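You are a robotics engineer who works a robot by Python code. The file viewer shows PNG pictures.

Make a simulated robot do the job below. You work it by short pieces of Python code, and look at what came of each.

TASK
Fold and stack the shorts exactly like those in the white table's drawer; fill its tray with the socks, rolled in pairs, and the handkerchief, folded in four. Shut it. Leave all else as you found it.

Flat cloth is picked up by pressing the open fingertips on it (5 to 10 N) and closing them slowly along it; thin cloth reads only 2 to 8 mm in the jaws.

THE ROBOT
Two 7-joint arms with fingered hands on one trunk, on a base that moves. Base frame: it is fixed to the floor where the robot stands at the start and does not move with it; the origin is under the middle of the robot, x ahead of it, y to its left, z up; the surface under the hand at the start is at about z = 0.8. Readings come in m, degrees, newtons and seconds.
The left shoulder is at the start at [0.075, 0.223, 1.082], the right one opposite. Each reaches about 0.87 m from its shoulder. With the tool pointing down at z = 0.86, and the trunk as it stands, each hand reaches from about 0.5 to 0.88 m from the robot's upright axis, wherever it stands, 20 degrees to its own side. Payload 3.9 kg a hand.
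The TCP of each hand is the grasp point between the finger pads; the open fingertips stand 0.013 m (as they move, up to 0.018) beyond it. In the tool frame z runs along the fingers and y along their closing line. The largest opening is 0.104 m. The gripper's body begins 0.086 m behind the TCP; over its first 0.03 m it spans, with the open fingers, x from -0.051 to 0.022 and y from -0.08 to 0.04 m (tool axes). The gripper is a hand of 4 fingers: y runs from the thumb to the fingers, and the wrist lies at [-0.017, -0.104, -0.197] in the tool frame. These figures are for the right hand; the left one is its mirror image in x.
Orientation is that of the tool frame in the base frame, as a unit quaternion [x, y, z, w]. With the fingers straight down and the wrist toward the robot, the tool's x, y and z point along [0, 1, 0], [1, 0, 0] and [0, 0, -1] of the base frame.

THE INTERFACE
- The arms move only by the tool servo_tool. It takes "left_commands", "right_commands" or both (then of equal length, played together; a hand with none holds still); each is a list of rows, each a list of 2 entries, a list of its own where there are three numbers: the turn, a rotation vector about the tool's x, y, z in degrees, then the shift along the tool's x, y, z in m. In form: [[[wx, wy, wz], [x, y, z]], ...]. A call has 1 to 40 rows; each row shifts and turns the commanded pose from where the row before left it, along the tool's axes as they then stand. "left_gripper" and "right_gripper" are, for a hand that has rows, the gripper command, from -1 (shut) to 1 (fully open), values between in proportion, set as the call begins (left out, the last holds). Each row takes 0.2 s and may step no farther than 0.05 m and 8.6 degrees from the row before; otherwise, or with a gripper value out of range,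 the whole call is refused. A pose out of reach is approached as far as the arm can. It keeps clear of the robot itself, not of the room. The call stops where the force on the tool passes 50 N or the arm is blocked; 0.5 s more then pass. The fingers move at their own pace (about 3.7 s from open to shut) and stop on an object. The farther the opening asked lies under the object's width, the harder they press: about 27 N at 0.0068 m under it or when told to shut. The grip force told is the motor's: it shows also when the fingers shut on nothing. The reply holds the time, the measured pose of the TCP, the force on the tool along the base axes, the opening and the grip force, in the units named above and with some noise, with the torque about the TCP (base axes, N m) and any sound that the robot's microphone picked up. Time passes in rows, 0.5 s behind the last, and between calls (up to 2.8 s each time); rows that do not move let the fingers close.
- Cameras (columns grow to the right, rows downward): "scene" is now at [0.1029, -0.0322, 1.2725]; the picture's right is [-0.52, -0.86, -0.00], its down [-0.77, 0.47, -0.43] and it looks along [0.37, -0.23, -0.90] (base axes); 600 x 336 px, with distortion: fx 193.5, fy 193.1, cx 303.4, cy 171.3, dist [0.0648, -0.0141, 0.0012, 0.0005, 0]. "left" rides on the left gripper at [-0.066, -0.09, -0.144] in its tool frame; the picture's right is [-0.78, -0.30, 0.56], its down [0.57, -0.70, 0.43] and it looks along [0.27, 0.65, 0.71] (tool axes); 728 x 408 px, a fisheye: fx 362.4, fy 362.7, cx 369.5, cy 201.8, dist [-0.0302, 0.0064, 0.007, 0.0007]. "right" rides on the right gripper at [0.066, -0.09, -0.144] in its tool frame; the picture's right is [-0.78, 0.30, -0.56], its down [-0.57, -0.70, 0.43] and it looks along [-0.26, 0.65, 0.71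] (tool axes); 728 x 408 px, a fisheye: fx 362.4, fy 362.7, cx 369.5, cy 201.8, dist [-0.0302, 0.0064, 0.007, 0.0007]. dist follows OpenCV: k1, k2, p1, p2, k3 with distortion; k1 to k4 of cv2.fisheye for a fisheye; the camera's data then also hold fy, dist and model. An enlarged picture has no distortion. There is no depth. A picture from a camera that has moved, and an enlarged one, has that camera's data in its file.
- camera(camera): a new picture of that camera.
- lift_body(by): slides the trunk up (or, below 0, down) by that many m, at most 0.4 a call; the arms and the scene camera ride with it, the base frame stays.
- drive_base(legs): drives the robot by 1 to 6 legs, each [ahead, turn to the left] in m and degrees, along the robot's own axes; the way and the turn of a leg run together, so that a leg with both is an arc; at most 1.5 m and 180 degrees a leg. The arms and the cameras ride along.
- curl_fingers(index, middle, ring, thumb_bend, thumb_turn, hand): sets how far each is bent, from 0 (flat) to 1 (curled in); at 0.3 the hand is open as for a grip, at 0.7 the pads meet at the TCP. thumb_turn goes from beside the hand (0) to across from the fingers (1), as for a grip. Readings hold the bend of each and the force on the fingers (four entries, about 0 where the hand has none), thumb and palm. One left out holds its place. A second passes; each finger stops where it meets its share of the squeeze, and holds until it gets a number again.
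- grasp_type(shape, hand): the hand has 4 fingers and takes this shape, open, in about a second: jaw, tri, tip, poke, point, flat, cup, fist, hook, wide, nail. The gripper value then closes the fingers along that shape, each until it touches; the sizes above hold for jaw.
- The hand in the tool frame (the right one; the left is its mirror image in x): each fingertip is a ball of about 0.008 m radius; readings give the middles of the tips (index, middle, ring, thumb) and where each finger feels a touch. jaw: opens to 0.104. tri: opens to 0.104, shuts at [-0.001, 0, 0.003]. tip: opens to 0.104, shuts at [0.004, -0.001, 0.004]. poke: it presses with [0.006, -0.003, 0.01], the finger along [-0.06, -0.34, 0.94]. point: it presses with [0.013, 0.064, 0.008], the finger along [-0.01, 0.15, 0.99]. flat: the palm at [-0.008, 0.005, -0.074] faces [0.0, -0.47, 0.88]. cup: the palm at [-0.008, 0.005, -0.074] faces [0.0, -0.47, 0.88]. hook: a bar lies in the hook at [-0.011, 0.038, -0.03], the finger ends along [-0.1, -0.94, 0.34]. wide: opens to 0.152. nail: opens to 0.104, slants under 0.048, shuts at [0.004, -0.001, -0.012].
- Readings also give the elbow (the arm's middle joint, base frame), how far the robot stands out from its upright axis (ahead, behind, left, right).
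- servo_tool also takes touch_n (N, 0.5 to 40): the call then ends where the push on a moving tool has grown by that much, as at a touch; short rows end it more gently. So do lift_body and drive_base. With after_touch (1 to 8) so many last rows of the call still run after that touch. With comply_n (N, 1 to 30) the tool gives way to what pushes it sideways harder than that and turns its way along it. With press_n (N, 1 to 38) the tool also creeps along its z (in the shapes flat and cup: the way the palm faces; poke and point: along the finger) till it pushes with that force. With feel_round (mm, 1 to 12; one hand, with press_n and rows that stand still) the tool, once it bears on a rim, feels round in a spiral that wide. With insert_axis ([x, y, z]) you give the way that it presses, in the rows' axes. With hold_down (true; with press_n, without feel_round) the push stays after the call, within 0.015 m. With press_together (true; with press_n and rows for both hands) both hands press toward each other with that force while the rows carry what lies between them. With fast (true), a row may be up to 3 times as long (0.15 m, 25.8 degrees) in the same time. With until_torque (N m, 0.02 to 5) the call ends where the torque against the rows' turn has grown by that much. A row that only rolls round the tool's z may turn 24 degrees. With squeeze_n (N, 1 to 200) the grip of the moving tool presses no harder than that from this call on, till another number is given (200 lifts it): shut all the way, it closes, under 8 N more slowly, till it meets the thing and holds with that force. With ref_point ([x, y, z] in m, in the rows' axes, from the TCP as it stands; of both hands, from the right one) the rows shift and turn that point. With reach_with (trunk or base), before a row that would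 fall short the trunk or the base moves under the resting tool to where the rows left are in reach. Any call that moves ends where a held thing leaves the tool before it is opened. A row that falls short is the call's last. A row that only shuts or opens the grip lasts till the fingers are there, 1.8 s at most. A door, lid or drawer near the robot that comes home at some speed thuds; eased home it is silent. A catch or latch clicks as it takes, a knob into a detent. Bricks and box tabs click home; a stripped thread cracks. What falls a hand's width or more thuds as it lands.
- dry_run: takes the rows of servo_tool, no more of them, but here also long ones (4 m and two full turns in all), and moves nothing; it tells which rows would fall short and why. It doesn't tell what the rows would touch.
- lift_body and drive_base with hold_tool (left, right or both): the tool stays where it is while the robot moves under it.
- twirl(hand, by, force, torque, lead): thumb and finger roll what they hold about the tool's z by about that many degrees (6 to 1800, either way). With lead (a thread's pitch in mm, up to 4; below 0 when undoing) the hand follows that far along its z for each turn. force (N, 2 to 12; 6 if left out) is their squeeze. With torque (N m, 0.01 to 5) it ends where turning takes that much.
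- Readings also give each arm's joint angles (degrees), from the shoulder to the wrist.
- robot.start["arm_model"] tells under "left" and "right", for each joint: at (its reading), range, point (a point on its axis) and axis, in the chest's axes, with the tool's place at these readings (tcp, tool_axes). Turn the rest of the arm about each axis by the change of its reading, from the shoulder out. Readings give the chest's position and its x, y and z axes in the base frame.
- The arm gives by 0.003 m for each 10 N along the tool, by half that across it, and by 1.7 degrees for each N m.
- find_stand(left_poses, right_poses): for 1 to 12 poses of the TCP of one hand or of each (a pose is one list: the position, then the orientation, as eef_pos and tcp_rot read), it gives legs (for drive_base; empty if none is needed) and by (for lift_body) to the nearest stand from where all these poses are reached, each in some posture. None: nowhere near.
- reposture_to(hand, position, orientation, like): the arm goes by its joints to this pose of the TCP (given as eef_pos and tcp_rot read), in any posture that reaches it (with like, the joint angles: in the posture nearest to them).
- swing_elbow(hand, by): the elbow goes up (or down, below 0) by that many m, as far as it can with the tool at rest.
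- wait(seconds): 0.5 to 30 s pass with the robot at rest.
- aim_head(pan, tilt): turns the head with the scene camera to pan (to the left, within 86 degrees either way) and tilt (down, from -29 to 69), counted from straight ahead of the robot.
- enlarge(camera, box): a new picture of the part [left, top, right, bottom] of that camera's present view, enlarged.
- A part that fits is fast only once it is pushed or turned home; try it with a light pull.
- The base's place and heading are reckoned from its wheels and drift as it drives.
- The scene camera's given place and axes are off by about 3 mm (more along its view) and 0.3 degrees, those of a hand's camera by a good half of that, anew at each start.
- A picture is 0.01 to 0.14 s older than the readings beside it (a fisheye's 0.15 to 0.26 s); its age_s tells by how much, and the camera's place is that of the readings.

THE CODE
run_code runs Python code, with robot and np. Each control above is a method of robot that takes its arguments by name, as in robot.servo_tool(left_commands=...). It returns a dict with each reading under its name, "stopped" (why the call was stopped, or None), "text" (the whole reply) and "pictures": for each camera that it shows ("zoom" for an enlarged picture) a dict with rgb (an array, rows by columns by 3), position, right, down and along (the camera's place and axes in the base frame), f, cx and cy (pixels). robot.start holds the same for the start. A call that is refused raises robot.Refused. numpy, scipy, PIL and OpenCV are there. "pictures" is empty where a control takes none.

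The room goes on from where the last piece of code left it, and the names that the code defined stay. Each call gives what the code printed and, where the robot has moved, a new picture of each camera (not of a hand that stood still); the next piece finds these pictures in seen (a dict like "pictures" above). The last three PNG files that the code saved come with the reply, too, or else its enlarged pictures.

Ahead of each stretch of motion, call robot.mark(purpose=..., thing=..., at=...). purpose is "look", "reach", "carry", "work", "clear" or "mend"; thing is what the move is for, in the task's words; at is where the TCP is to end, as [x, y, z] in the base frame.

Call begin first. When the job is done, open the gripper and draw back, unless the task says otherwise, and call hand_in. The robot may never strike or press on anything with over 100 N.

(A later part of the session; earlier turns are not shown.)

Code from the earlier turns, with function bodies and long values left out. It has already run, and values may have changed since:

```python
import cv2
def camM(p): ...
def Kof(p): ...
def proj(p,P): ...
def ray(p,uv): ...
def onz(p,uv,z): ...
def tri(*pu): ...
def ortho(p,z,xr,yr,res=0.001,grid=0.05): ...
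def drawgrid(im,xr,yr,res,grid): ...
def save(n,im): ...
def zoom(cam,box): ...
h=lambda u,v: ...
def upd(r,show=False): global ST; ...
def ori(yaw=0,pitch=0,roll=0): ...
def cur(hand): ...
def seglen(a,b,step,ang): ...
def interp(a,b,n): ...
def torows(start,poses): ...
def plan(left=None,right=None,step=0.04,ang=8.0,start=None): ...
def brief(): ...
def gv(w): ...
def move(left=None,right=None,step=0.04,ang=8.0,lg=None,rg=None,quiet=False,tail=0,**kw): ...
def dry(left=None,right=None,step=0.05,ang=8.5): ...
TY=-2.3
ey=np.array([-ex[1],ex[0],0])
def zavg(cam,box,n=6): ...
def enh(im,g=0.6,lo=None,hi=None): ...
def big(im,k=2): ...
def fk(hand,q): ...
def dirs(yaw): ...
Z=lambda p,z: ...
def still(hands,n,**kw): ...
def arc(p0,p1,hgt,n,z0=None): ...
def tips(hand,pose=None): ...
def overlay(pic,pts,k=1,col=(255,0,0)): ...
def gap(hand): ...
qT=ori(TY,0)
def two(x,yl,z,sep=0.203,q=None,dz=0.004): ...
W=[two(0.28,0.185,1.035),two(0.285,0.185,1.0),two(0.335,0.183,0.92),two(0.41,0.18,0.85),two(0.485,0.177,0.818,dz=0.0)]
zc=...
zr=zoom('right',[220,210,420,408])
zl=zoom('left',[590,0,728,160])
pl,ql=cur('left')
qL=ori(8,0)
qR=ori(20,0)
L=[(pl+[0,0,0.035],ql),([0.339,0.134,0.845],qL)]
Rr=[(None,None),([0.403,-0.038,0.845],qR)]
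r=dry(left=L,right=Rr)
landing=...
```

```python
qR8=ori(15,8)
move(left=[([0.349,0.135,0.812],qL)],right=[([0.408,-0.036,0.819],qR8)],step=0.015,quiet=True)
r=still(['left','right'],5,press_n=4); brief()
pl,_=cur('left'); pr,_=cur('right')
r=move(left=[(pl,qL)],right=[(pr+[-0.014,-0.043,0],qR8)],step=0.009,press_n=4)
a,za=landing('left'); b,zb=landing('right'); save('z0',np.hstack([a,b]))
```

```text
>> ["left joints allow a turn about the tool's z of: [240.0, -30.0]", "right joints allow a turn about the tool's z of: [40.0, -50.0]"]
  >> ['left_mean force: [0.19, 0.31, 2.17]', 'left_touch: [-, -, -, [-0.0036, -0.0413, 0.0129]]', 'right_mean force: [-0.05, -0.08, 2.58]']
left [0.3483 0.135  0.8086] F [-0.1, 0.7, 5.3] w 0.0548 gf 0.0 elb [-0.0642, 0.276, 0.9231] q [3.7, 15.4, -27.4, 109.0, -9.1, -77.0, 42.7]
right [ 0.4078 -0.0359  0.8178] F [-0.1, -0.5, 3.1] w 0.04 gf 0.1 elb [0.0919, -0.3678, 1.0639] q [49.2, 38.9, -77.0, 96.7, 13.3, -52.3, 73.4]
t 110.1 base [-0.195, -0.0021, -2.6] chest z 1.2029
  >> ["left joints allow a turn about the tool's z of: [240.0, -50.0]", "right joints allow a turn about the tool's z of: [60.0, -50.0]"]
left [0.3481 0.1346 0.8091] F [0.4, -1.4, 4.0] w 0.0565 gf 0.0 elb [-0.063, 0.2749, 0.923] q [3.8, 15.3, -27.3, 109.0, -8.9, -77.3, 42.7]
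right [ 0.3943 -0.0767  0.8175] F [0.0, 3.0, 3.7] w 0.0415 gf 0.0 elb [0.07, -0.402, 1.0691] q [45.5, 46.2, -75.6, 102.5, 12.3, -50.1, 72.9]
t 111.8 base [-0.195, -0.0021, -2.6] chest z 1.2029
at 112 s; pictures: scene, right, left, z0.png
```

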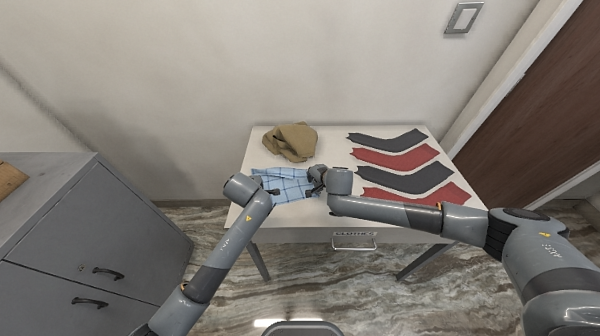

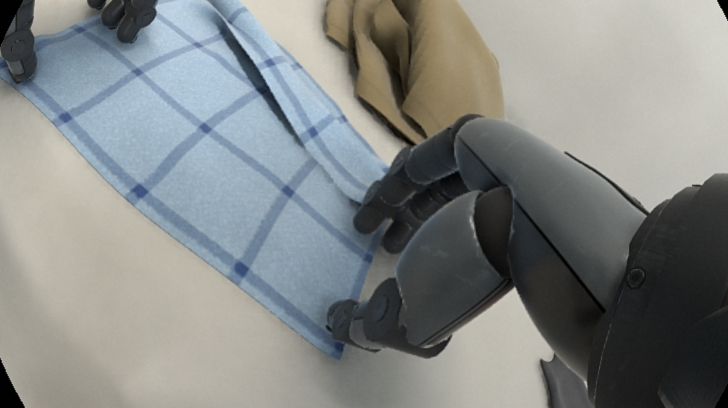

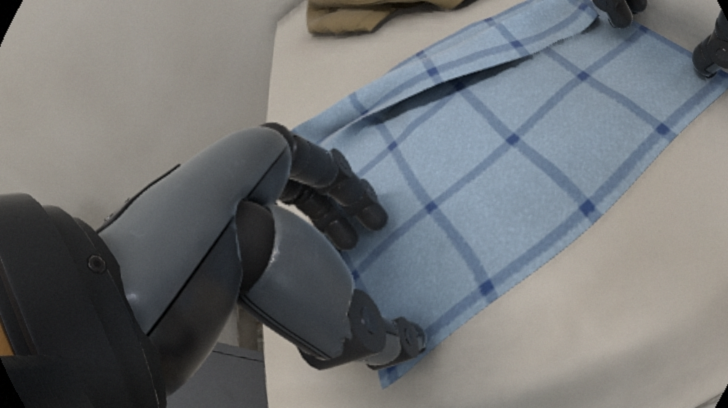

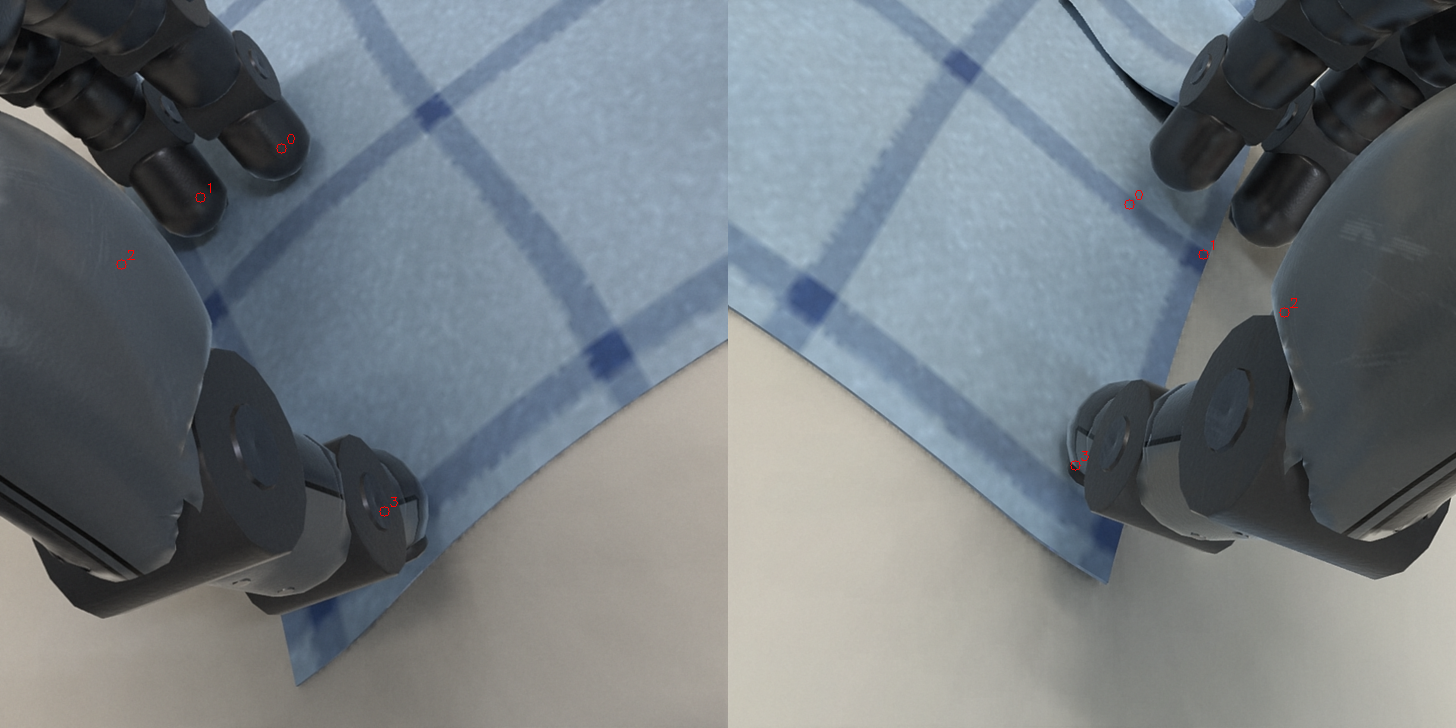

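```python
pr,_=cur('right'); ux,uy=dirs(17)
qR=ori(17,-0.5); tgt=pr+0.011*uy+0.003*ux
move(right=[(Z(pr,0.824),qR8),(Z(tgt,0.822),qR),(Z(tgt,0.814),qR)],step=0.008,rg=gv(0.047),quiet=True)
r=still(['left','right'],5,press_n=8); brief()
a,za=landing('left'); b,zb=landing('right'); im0=np.hstack([a,b])
r=still(['left','right'],10,press_n=8,left_gripper=-1,right_gripper=-1,squeeze_n=12); brief(); print(gap('left'),gap('right'))
a=zoom('left',[290,170,510,390])['rgb']; b=zoom('right',[230,170,450,390])['rgb']; im1=np.hstack([a,b])
save('z0',cv2.resize(np.vstack([im0,im1]),None,fx=0.7,fy=0.7,interpolation=cv2.INTER_AREA))
```

```text
>> ["right joints allow a turn about the tool's z of: [60.0, -40.0]"]
  >> ['left_mean force: [0.29, 0.97, 7.18]', 'left_touch: [-, -, -, [-0.0053, -0.0412, 0.0132]]', 'right_mean force: [-0.54, -1.08, 7.46]']
left [0.3479 0.1349 0.809 ] F [0.5, 1.0, 8.8] w 0.056 gf 0.0 elb [-0.0631, 0.2751, 0.923] q [3.8, 15.4, -27.4, 108.8, -9.0, -77.0, 42.6]
right [ 0.3944 -0.0674  0.8136] F [-1.0, -1.0, 8.9] w 0.0467 gf 0.1 elb [0.093, -0.386, 1.0839] q [51.4, 43.6, -76.9, 99.4, 27.7, -52.7, 64.5]
t 114.6 base [-0.195, -0.0021, -2.6] chest z 1.203
  >> ['left_mean force: [0.25, -0.72, 7.78]', 'left_touch: [-, -, -, [-0.0036, -0.0167, 0.0131]]', 'right_mean force: [-0.94, 0.55, 7.94]']
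left [0.3485 0.1342 0.8092] F [0.3, -0.7, 8.7] w 0.0 gf 11.9 elb [-0.0639, 0.2749, 0.923] q [3.7, 15.3, -27.4, 108.9, -9.1, -76.8, 42.7]
right [ 0.3937 -0.0667  0.8142] F [-0.6, 0.8, 7.3] w 0.0 gf 12.3 elb [0.0939, -0.3849, 1.0849] q [51.8, 43.6, -76.9, 99.5, 28.7, -53.0, 64.0]
t 119.4 base [-0.195, -0.0021, -2.6] chest z 1.203
[0.0148 0.016 ] [0.0163 0.0169]
at 119 s; pictures: scene, right, left, z0.png
```

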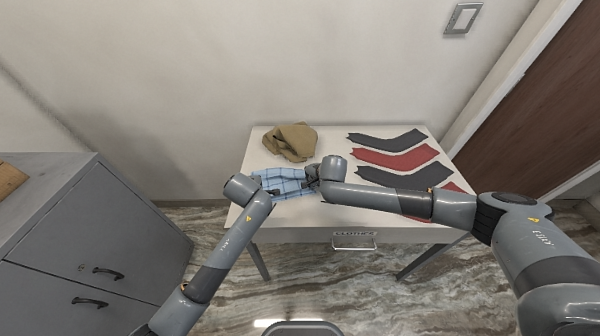

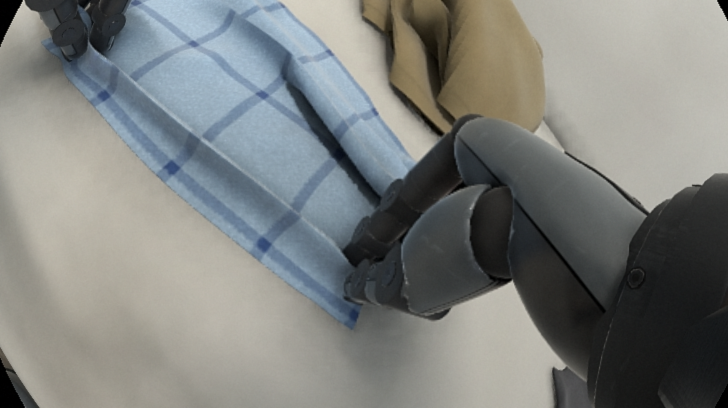

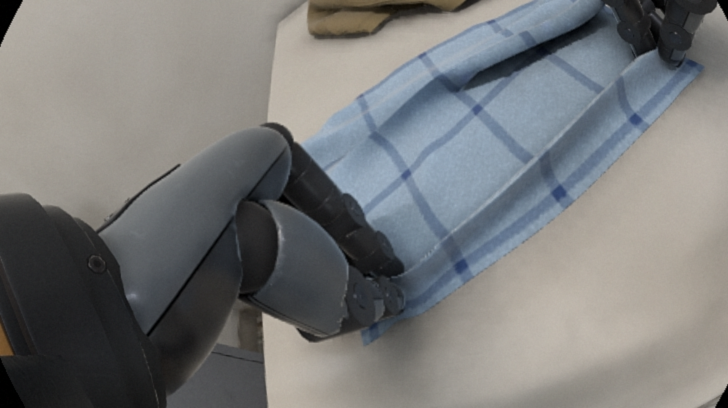

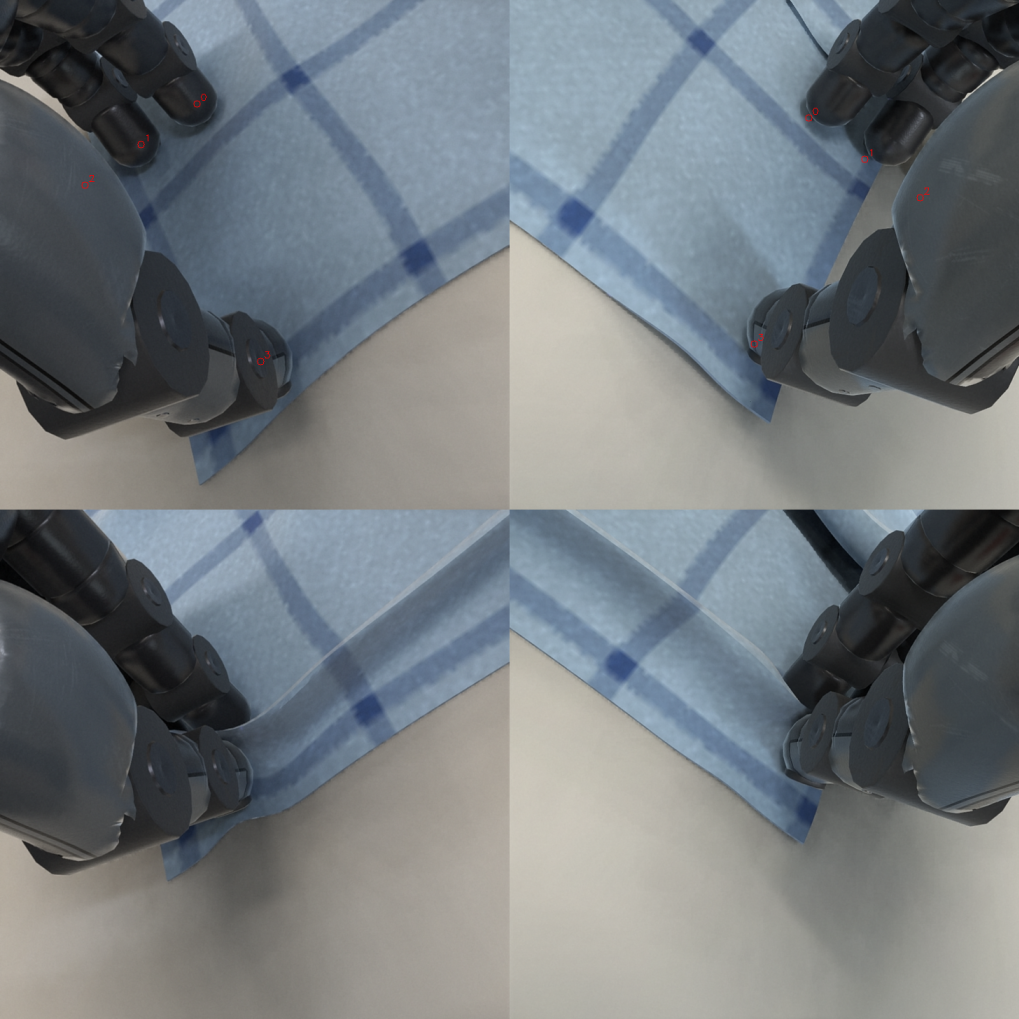

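```python
robot.mark(purpose='work',thing='handkerchief, first fold',at=[0.29,0.195,1.04])
pl,_=cur('left'); pr,_=cur('right')
w=two(0.30,0.195,1.04,sep=0.206)
L=[(pl+[0.005,0,0.04],qL),([0.345,0.16,0.96],ori(5,5)),(w[0][0],ori(TY,8))]; Rr=[(pr+[0.005,0,0.04],qR),([0.365,-0.045,0.964],ori(8,5)),(w[1][0],ori(TY,8))]
r=dry(left=L,right=Rr)
if 'every row is in reach' in r['text']:
    move(left=L,right=Rr,step=[0.012,0.025,0.02],tail=3); print(gap('left'),gap('right'))
    zc=zoom('scene',[200,130,340,225]); save('z0',big(zc['rgb']))
```

```text
every row is in reach
left fingertips at the last pose, as now bent (base frame): [[0.302, 0.189, 1.031], [0.303, 0.207, 1.031], [0.302, 0.225, 1.034], [0.289, 0.197, 1.029]]
right fingertips at the last pose, as now bent (base frame): [[0.298, -0.004, 1.034], [0.297, -0.022, 1.034], [0.291, -0.04, 1.038], [0.284, -0.012, 1.033]]
  >> ['left_mean force: [-0.21, -0.54, -0.37]', 'right_mean force: [-0.31, 0.44, -0.23]', "left joints allow a turn about the tool's z of: [240.0, -20.0]", "right joints allow a turn about the tool's z of: [70.0, -260.0]"]
left [0.3007 0.1957 1.0345] F [0.1, -0.5, -0.2] w 0.0 gf 11.7 elb [-0.024, 0.3038, 0.9412] q [10.4, 20.3, -9.4, 142.0, 9.0, -104.4, 24.7]
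right [ 0.2926 -0.0108  1.0383] F [0.0, 0.7, -0.2] w 0.0 gf 11.9 elb [0.1321, -0.3621, 1.1388] q [64.4, 41.6, -66.7, 132.3, 31.0, -102.2, 91.9]
t 123.1 base [-0.195, -0.0021, -2.6] chest z 1.2037
[0.0147 0.0162] [0.0152 0.0155]
at 123 s; pictures: scene, right, left, z0.png
```

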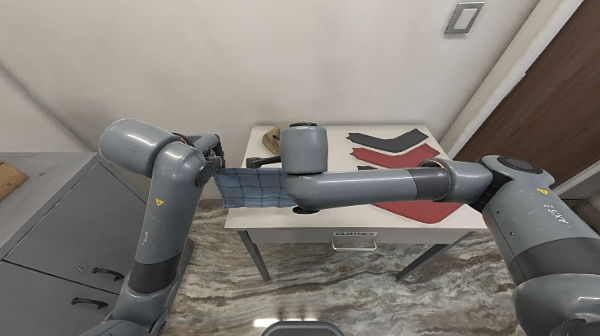

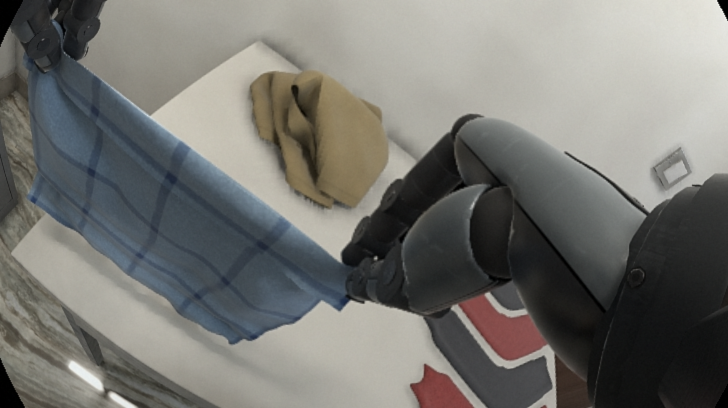

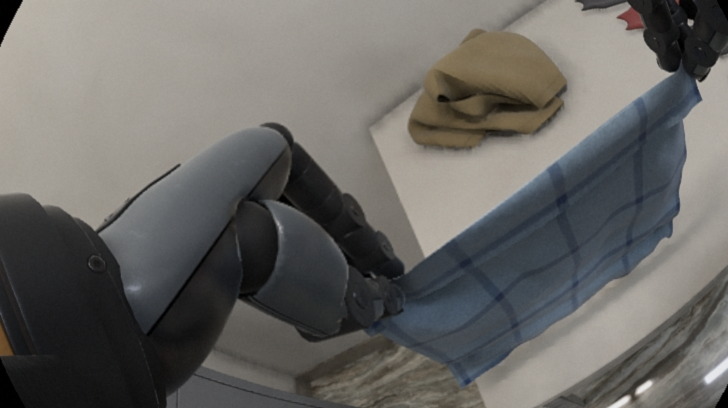

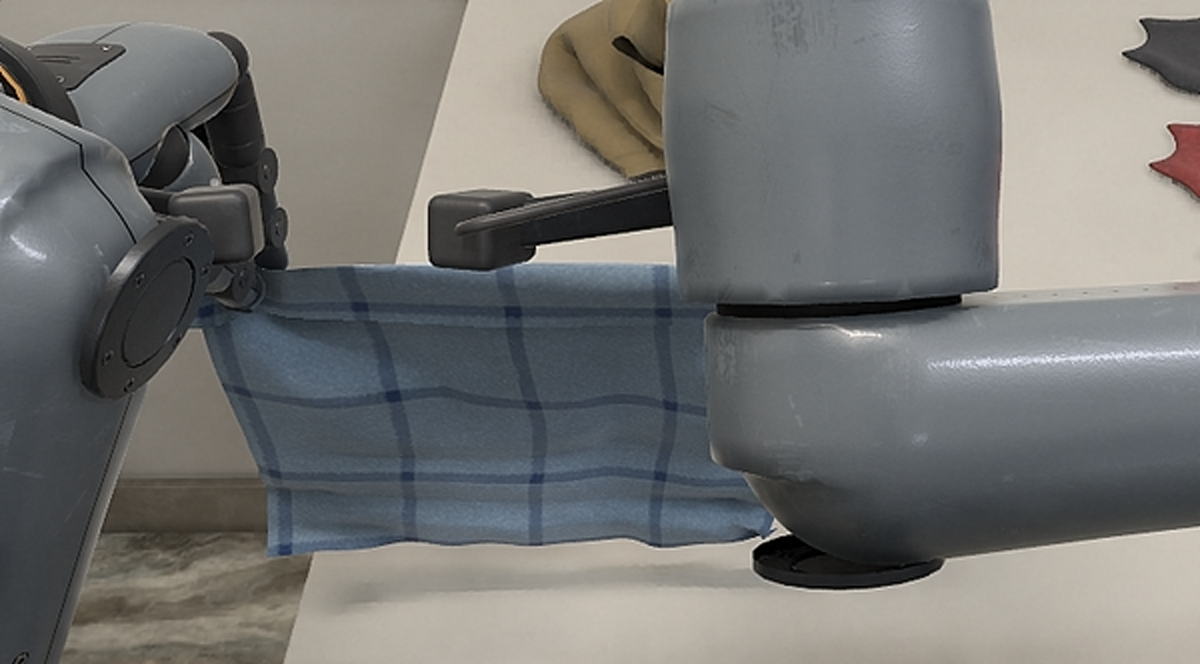

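```python
zc=zoom('scene',[200,150,320,225]); zl=zoom('left',[370,190,700,408]); zr=zoom('right',[0,130,350,380])
save('z0',big(zc['rgb'])); save('z1',np.hstack([zl['rgb'],zr['rgb']]))
```

```text
at 124 s; pictures: z0.png, z1.png
```

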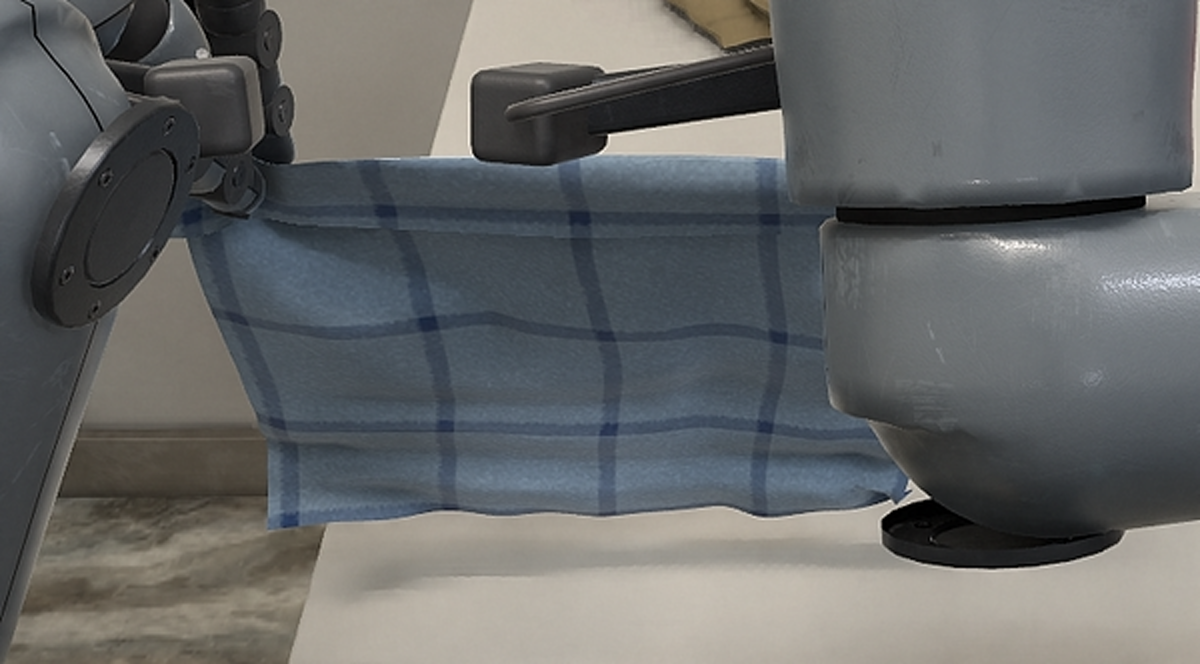

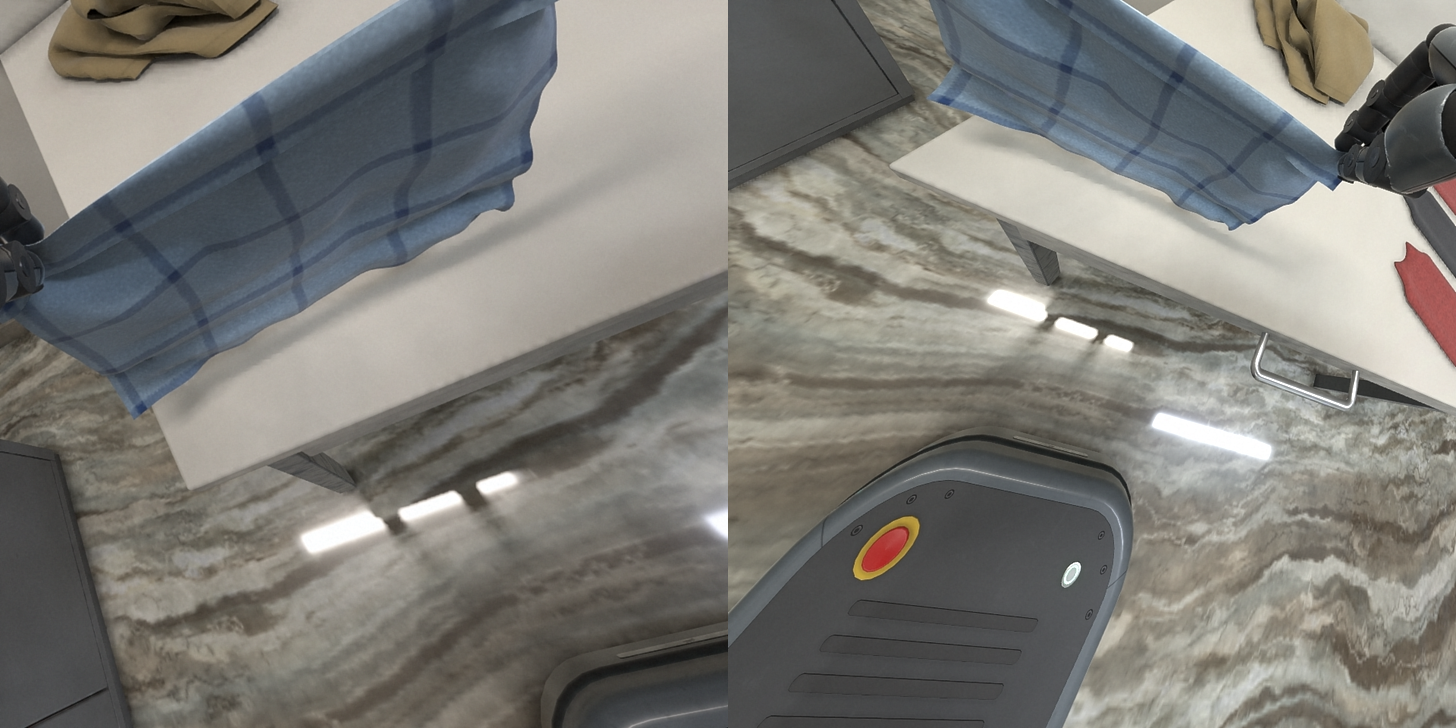

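```python
print(tri((zc,h(266,528)),(zl,(133,418)),(zr,(201,97))))
print(tri((zc,h(607,514)),(zl,(302,305))), tri((zc,h(760,515)),(zl,(400,263))),tri((zc,h(898,503)),(zl,(507,211))))
print('mid',tri((zc,h(607,338)),(zl,(290,213))),tri((zc,h(428,323)),(zl,(173,275))),'4th',tri((zc,h(608,428)),(zl,(298,269))))
print('tail',tri((zc,h(581,236)),(zl,(270,163))))
```

```text
(array([0.2763, 0.2334, 0.8659]), [0.0016, 0.0043, 0.0048])
(array([0.2865, 0.1145, 0.8497]), [0.0002, 0.0002]) (array([0.2844, 0.0583, 0.8455]), [0.0017, 0.0017]) (array([0.2808, 0.006 , 0.8539]), [0.0028, 0.0028])
mid (array([0.2895, 0.0989, 0.9534]), [0.0008, 0.0008]) (array([0.2845, 0.1538, 0.9712]), [0.0012, 0.0012]) 4th (array([0.2863, 0.1067, 0.9045]), [0.0016, 0.0016])
tail (array([0.2864, 0.0991, 1.0064]), [0.0031, 0.0031])
at 124 s; pictures: none, as the robot has not moved
```

```python
robot.mark(purpose='work',thing='handkerchief, first fold',at=[0.33,0.18,0.82])
q8=ori(TY,8)
W=[two(0.275,0.178,1.0,0.206,q8),two(0.295,0.178,0.975,0.206,q8),two(0.36,0.176,0.915,0.206,ori(TY,4)),two(0.415,0.174,0.875,0.206)]
L=[w[0] for w in W]; Rr=[w[1] for w in W]
move(left=L,right=Rr,step=0.015,tail=1); print(gap('left'),gap('right'))
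zc=zoom('scene',[215,160,325,235]); save('o',ortho(zc,0.799,(0.2,0.5),(-0.1,0.3),0.0005,0.02))
```

```text
>> ["left joints allow a turn about the tool's z of: [210.0, -20.0]", "right joints allow a turn about the tool's z of: [50.0, -140.0]"]
left [0.4152 0.1742 0.8751] F [-0.1, -0.1, -0.2] w 0.0 gf 12.1 elb [-0.0019, 0.2641, 0.9359] q [15.0, 13.2, -13.2, 105.4, 4.2, -80.9, 20.4]
right [ 0.4061 -0.032   0.8782] F [0.0, 0.1, 0.1] w 0.0 gf 12.6 elb [0.126, -0.346, 1.0988] q [59.0, 36.5, -74.8, 100.2, 29.4, -74.2, 82.6]
t 128.0 base [-0.195, -0.0021, -2.6] chest z 1.2021
[0.0147 0.0162] [0.0152 0.0155]
at 128 s; pictures: scene, right, left, o.png
```

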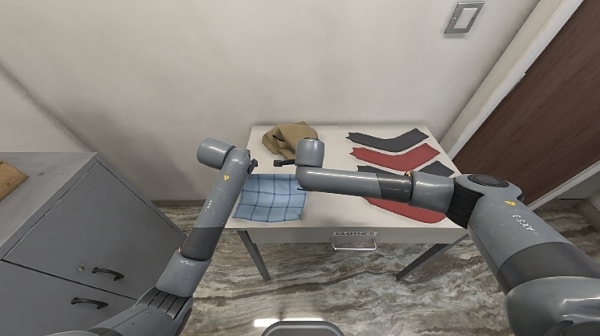

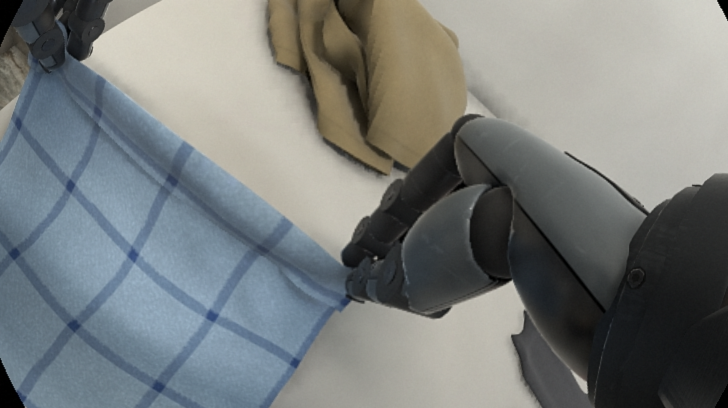

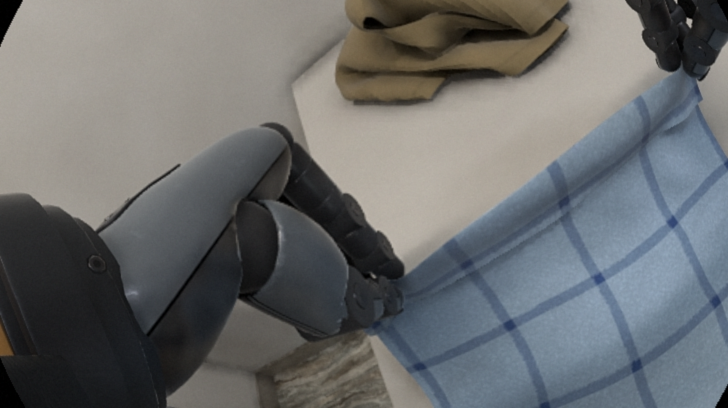

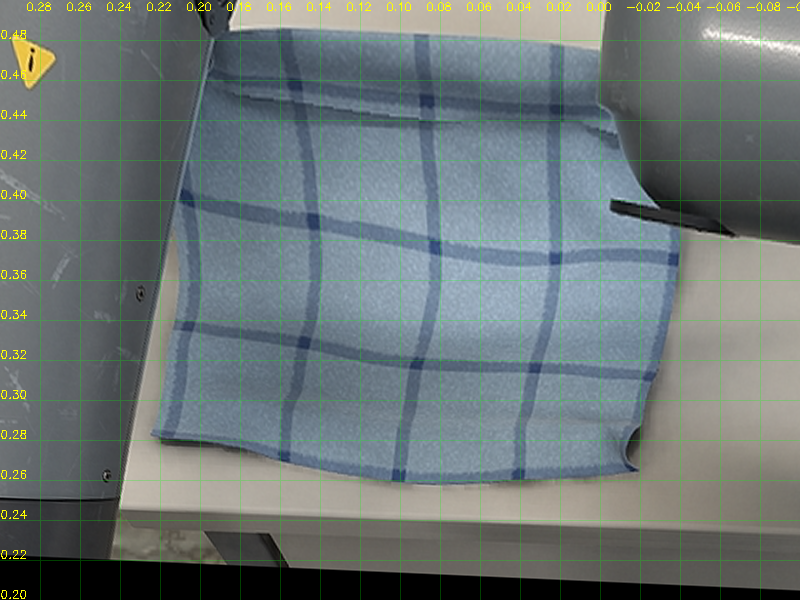

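```python
dl=onz(seen['left'],[(636,366),(545,405)],0.798)-np.array([[0.319,0.092,0.798],[0.329,0.149,0.798]]); dr_=onz(seen['right'],[(73,325),(158,386)],0.80)-np.array([[0.319,0.092,0.8],[0.316,0.033,0.8]])
print(dl,dr_)
```

```text
[[-0.0101 -0.0031  0.    ]
 [-0.0084 -0.0049  0.    ]] [[-0.004  -0.0025  0.    ]
 [-0.0038 -0.0036  0.    ]]
at 128 s; pictures: none, as the robot has not moved
```

```python
eL=np.array([0.317,0.192,0.815]); eR=np.array([0.306,-0.0135,0.819])
qq=ori(-3,0)
offs=[([0.065,-0.010,0.066]),([0.035,-0.005,0.058]),([0.010,0,0.042]),([-0.007,0,0.022]),([-0.004,0,0.01]),([0,0,0])]
L=[(eL+o,qq) for o in offs]; Rr=[(eR+o,qq) for o in offs]
move(left=L,right=Rr,step=0.015); 
a=robot.camera(camera='left')['pictures']['left']; b=robot.camera(camera='right')['pictures']['right']; save('z0',np.hstack([a['rgb'],b['rgb']]))
```

```text
>> ["left joints allow a turn about the tool's z of: [230.0, -20.0]", "right joints allow a turn about the tool's z of: [60.0, -70.0]"]
left [0.3164 0.1914 0.8155] F [0.3, -0.8, 0.2] w 0.0 gf 12.4 elb [-0.1151, 0.275, 0.918] q [-6.2, 13.5, -15.6, 118.9, 0.5, -74.0, 18.8]
right [ 0.3062 -0.0135  0.8197] F [-0.2, 0.1, 1.0] w 0.0 gf 11.6 elb [0.0981, -0.3559, 1.06] q [50.6, 36.5, -82.9, 111.2, 16.1, -79.9, 94.7]
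t 131.1 base [-0.195, -0.0021, -2.6] chest z 1.2022
at 131 s; pictures: scene, right, left, z0.png
```

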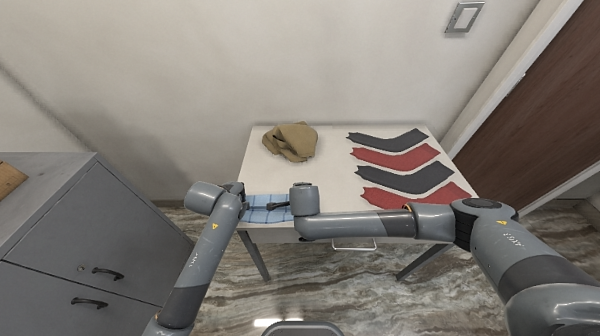

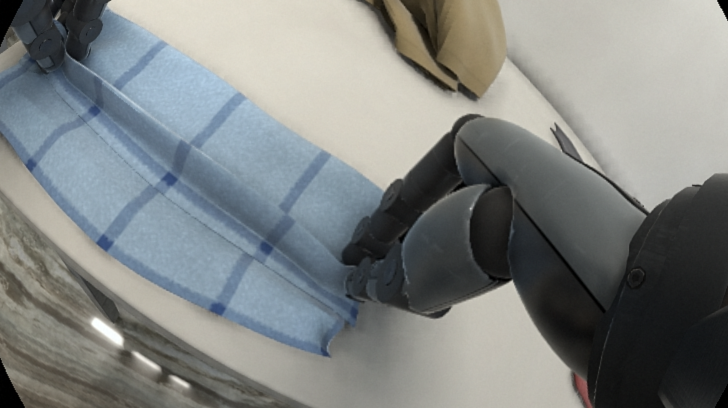

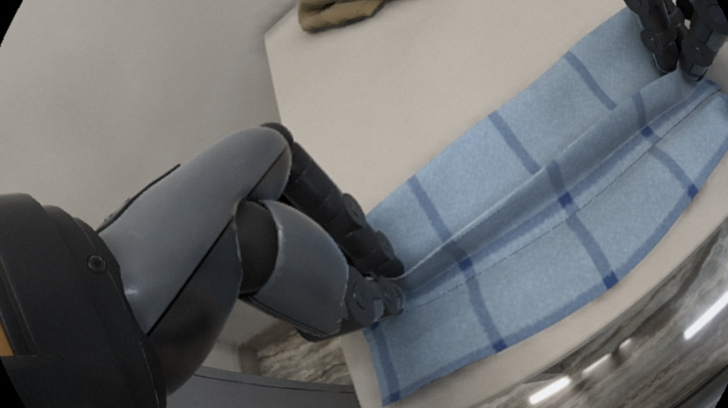

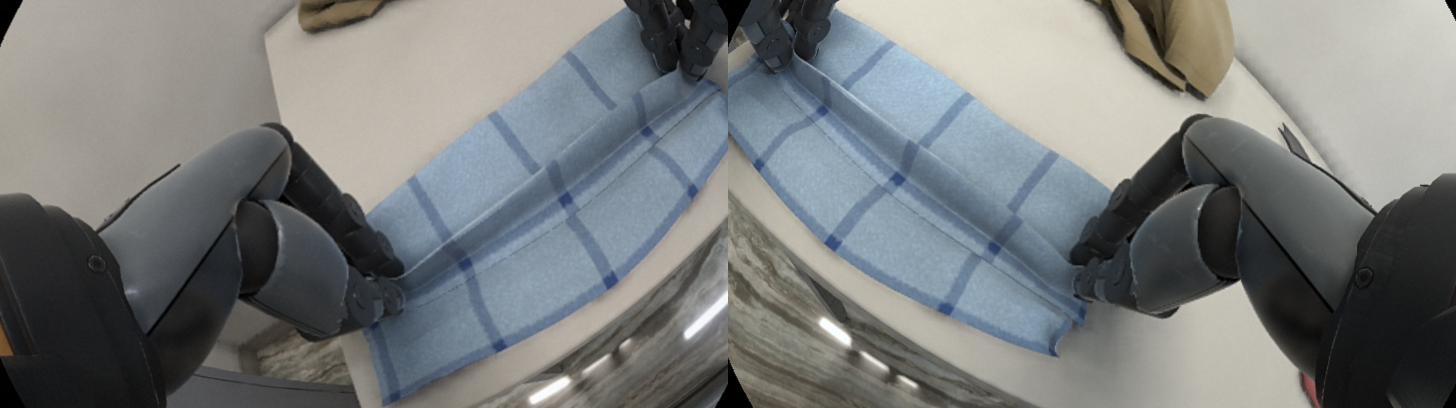

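```python
r=still(['left','right'],3,press_n=3)
pl,_=cur('left'); pr,_=cur('right'); ux,uy=dirs(-3)
r=move(left=[(pl-0.019*ux,qq)],right=[(pr-0.019*ux,qq)],step=0.0025,lg=gv(0.042),rg=gv(0.042),press_n=3)
robot.mark(purpose='clear',thing='handkerchief',at=[0.3,0.2,0.88])
pl,_=cur('left'); pr,_=cur('right')
move(left=[(pl+[0,0,0.02],qq),(pl+[0.01,0.02,0.07],qq)],right=[(pr+[0,0,0.02],qq),(pr+[0.01,-0.07,0.07],qq)],step=[0.01,0.03])
save('o',ortho(seen['scene'] if 0 else zoom('scene',[215,165,325,235]),0.80,(0.2,0.5),(-0.1,0.3),0.0005,0.02))
```

```text
>> ['left_mean force: [-0.05, -0.58, 0.76]', 'right_mean force: [-0.03, 0.19, 0.91]']
  >> ["left joints allow a turn about the tool's z of: [240.0, -20.0]", "right joints allow a turn about the tool's z of: [50.0, -80.0]"]
left [0.2971 0.1927 0.8093] F [0.5, 0.3, 1.9] w 0.0418 gf 0.0 elb [-0.137, 0.2761, 0.9189] q [-10.3, 13.6, -16.4, 121.5, -0.7, -72.5, 18.7]
right [ 0.2866 -0.0136  0.8143] F [-0.2, -0.5, 0.6] w 0.0423 gf 0.0 elb [0.0919, -0.3591, 1.0539] q [48.9, 36.6, -84.1, 113.5, 13.7, -81.8, 96.0]
t 134.1 base [-0.195, -0.0021, -2.6] chest z 1.2022
  >> ["left joints allow a turn about the tool's z of: [230.0, -80.0]", "right joints allow a turn about the tool's z of: [80.0, -250.0]"]
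left [0.3064 0.2127 0.8787] F [0.2, -0.2, 0.0] w 0.0423 gf 0.1 elb [-0.1038, 0.2859, 0.9209] q [-4.4, 15.4, -11.3, 128.0, 4.7, -84.6, 16.7]
right [ 0.2966 -0.083   0.8836] F [-0.2, 0.0, -0.1] w 0.0426 gf 0.0 elb [0.0701, -0.4219, 1.099] q [49.2, 52.5, -75.8, 127.1, 21.3, -81.3, 90.1]
t 135.7 base [-0.195, -0.0021, -2.6] chest z 1.2024
at 136 s; pictures: scene, right, left, o.png
```

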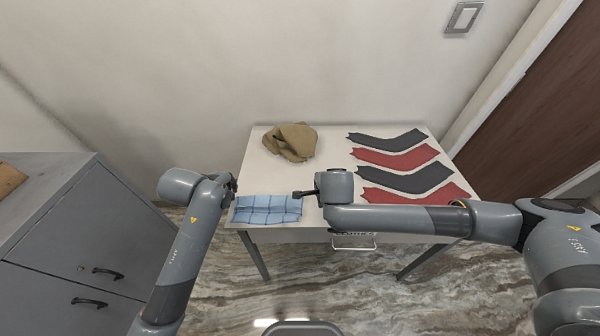

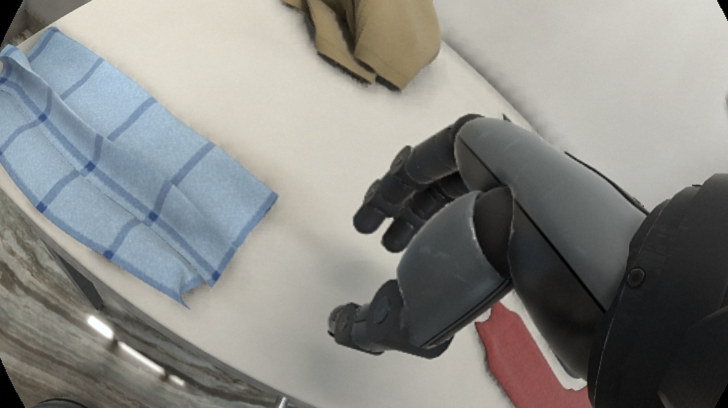

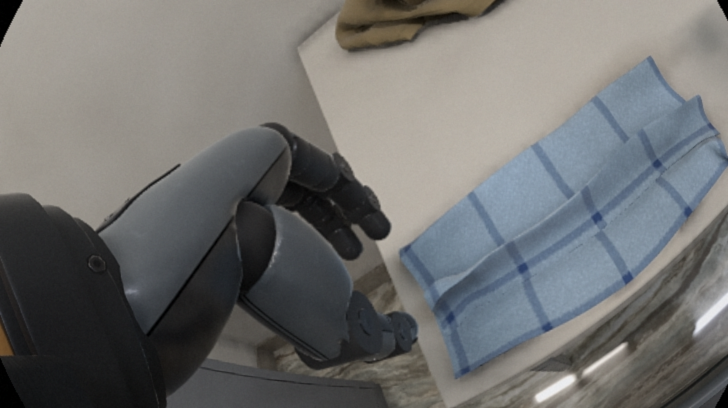

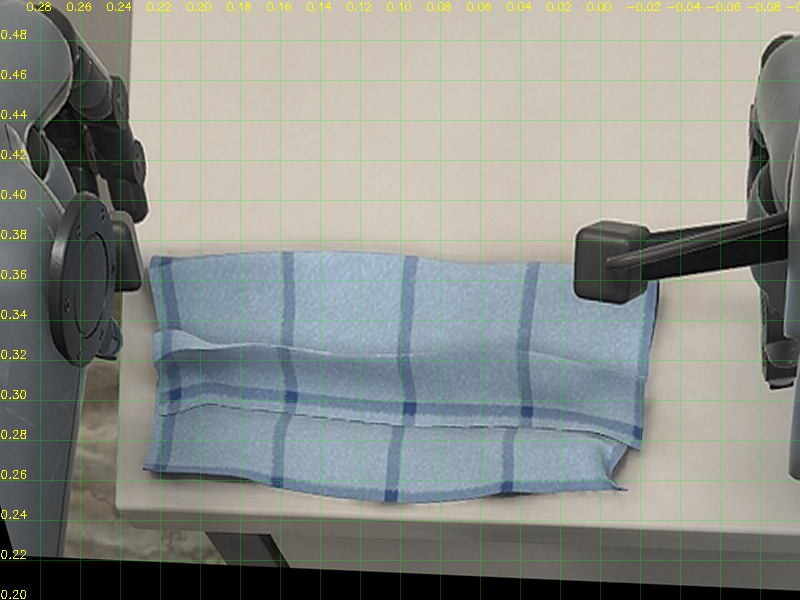

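```python
robot.mark(purpose='mend',thing='handkerchief, crease at the hem',at=[0.32,0.185,0.811])
move(left=[([0.323,0.186,0.842],qq)],right=[([0.316,0.002,0.845],qq)],lg=gv(0.034),rg=gv(0.034),step=0.03)
a,za=landing('left',0.80); b,zb=landing('right',0.802); save('z0',np.hstack([a,b]))
```

```text
>> ["left joints allow a turn about the tool's z of: [230.0, -10.0]", "right joints allow a turn about the tool's z of: [40.0, -80.0]"]
left [0.3234 0.1854 0.842 ] F [0.2, 0.2, -0.2] w 0.0342 gf 0.1 elb [-0.1011, 0.274, 0.919] q [-3.7, 13.4, -15.6, 120.7, 0.5, -77.7, 19.2]
right [0.316  0.0018 0.8455] F [-0.3, -0.1, -0.2] w 0.0339 gf 0.0 elb [0.11, -0.341, 1.068] q [53.3, 33.8, -80.9, 110.5, 19.1, -83.3, 93.8]
t 137.1 base [-0.195, -0.0021, -2.6] chest z 1.2033
at 137 s; pictures: scene, right, left, z0.png
```

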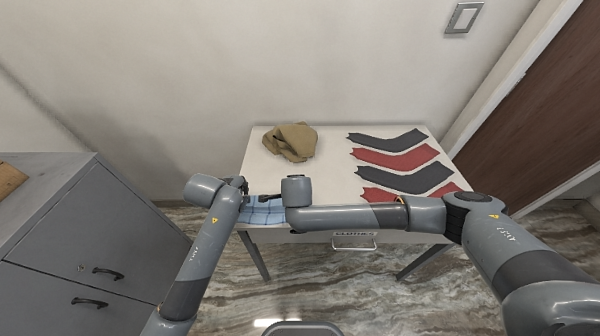

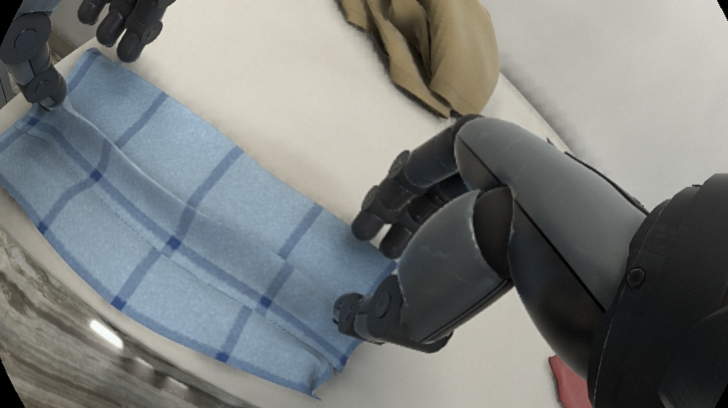

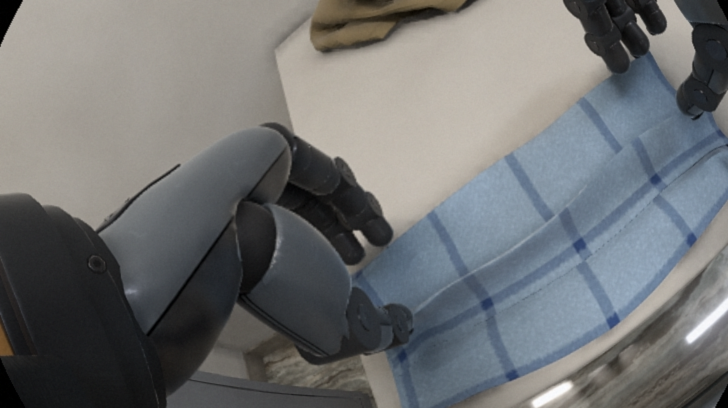

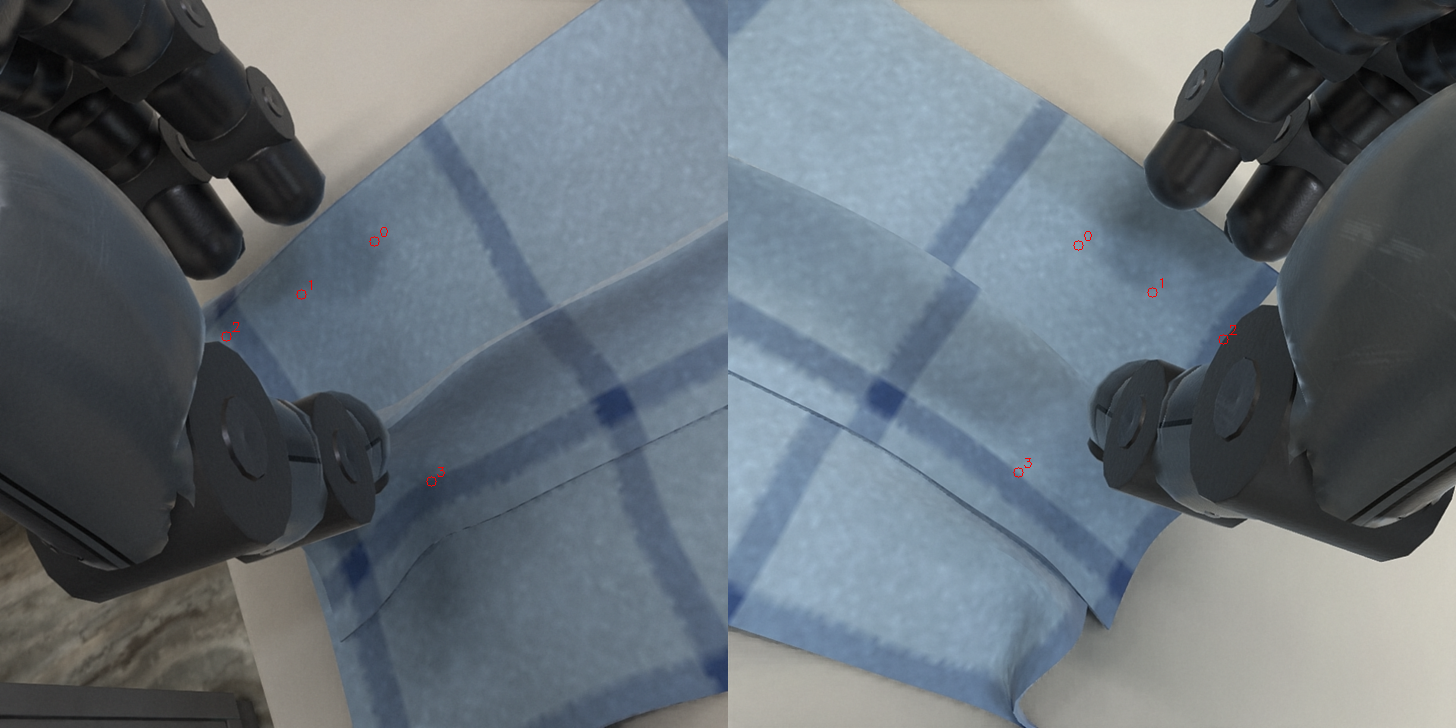

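```python
move(left=[([0.3235,0.186,0.813],qq)],right=[([0.316,0.002,0.817],qq)],step=0.012,quiet=True)
r=still(['left','right'],5,press_n=7); brief()
pl,_=cur('left'); pr,_=cur('right')
r=move(left=[(pl-0.018*ux,qq)],right=[(pr-0.018*ux,qq)],step=0.003,lg=gv(0.068),rg=gv(0.068),press_n=7)
a=robot.camera(camera='left')['pictures']['left']; b=robot.camera(camera='right')['pictures']['right']; save('z0',np.hstack([a['rgb'],b['rgb']]))
```

```text
>> ["left joints allow a turn about the tool's z of: [230.0, -10.0]", "right joints allow a turn about the tool's z of: [40.0, -70.0]"]
  >> ['left_mean force: [0.13, 0.36, 5.05]', 'right_mean force: [-0.02, -0.34, 5.44]']
left [0.3233 0.1856 0.8094] F [0.6, 0.7, 6.4] w 0.0333 gf 0.1 elb [-0.1092, 0.2732, 0.9179] q [-5.1, 13.1, -16.3, 116.4, -0.3, -72.5, 19.4]
right [0.3168 0.002  0.8141] F [-0.8, -0.8, 9.2] w 0.0307 gf 0.0 elb [0.103, -0.3381, 1.055] q [51.0, 32.6, -82.7, 106.3, 16.1, -79.2, 94.1]
t 139.7 base [-0.195, -0.0021, -2.6] chest z 1.2032
  >> ['left_touch: [-, [0.0118, 0.0394, 0.0132], -, -]', "left joints allow a turn about the tool's z of: [240.0, -10.0]", "right joints allow a turn about the tool's z of: [40.0, -70.0]"]
left [0.3053 0.1865 0.8084] F [-0.6, -0.4, 9.3] w 0.0664 gf 0.1 elb [-0.1271, 0.274, 0.9191] q [-8.5, 13.2, -17.0, 119.4, -1.3, -72.3, 19.4]
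right [0.2989 0.0032 0.8134] F [1.4, 0.1, 6.9] w 0.0476 gf 1.7 elb [0.098, -0.3408, 1.05] q [49.6, 33.0, -83.5, 109.1, 13.9, -81.1, 95.4]
t 141.5 base [-0.195, -0.0021, -2.6] chest z 1.2032
at 142 s; pictures: scene, right, left, z0.png
```

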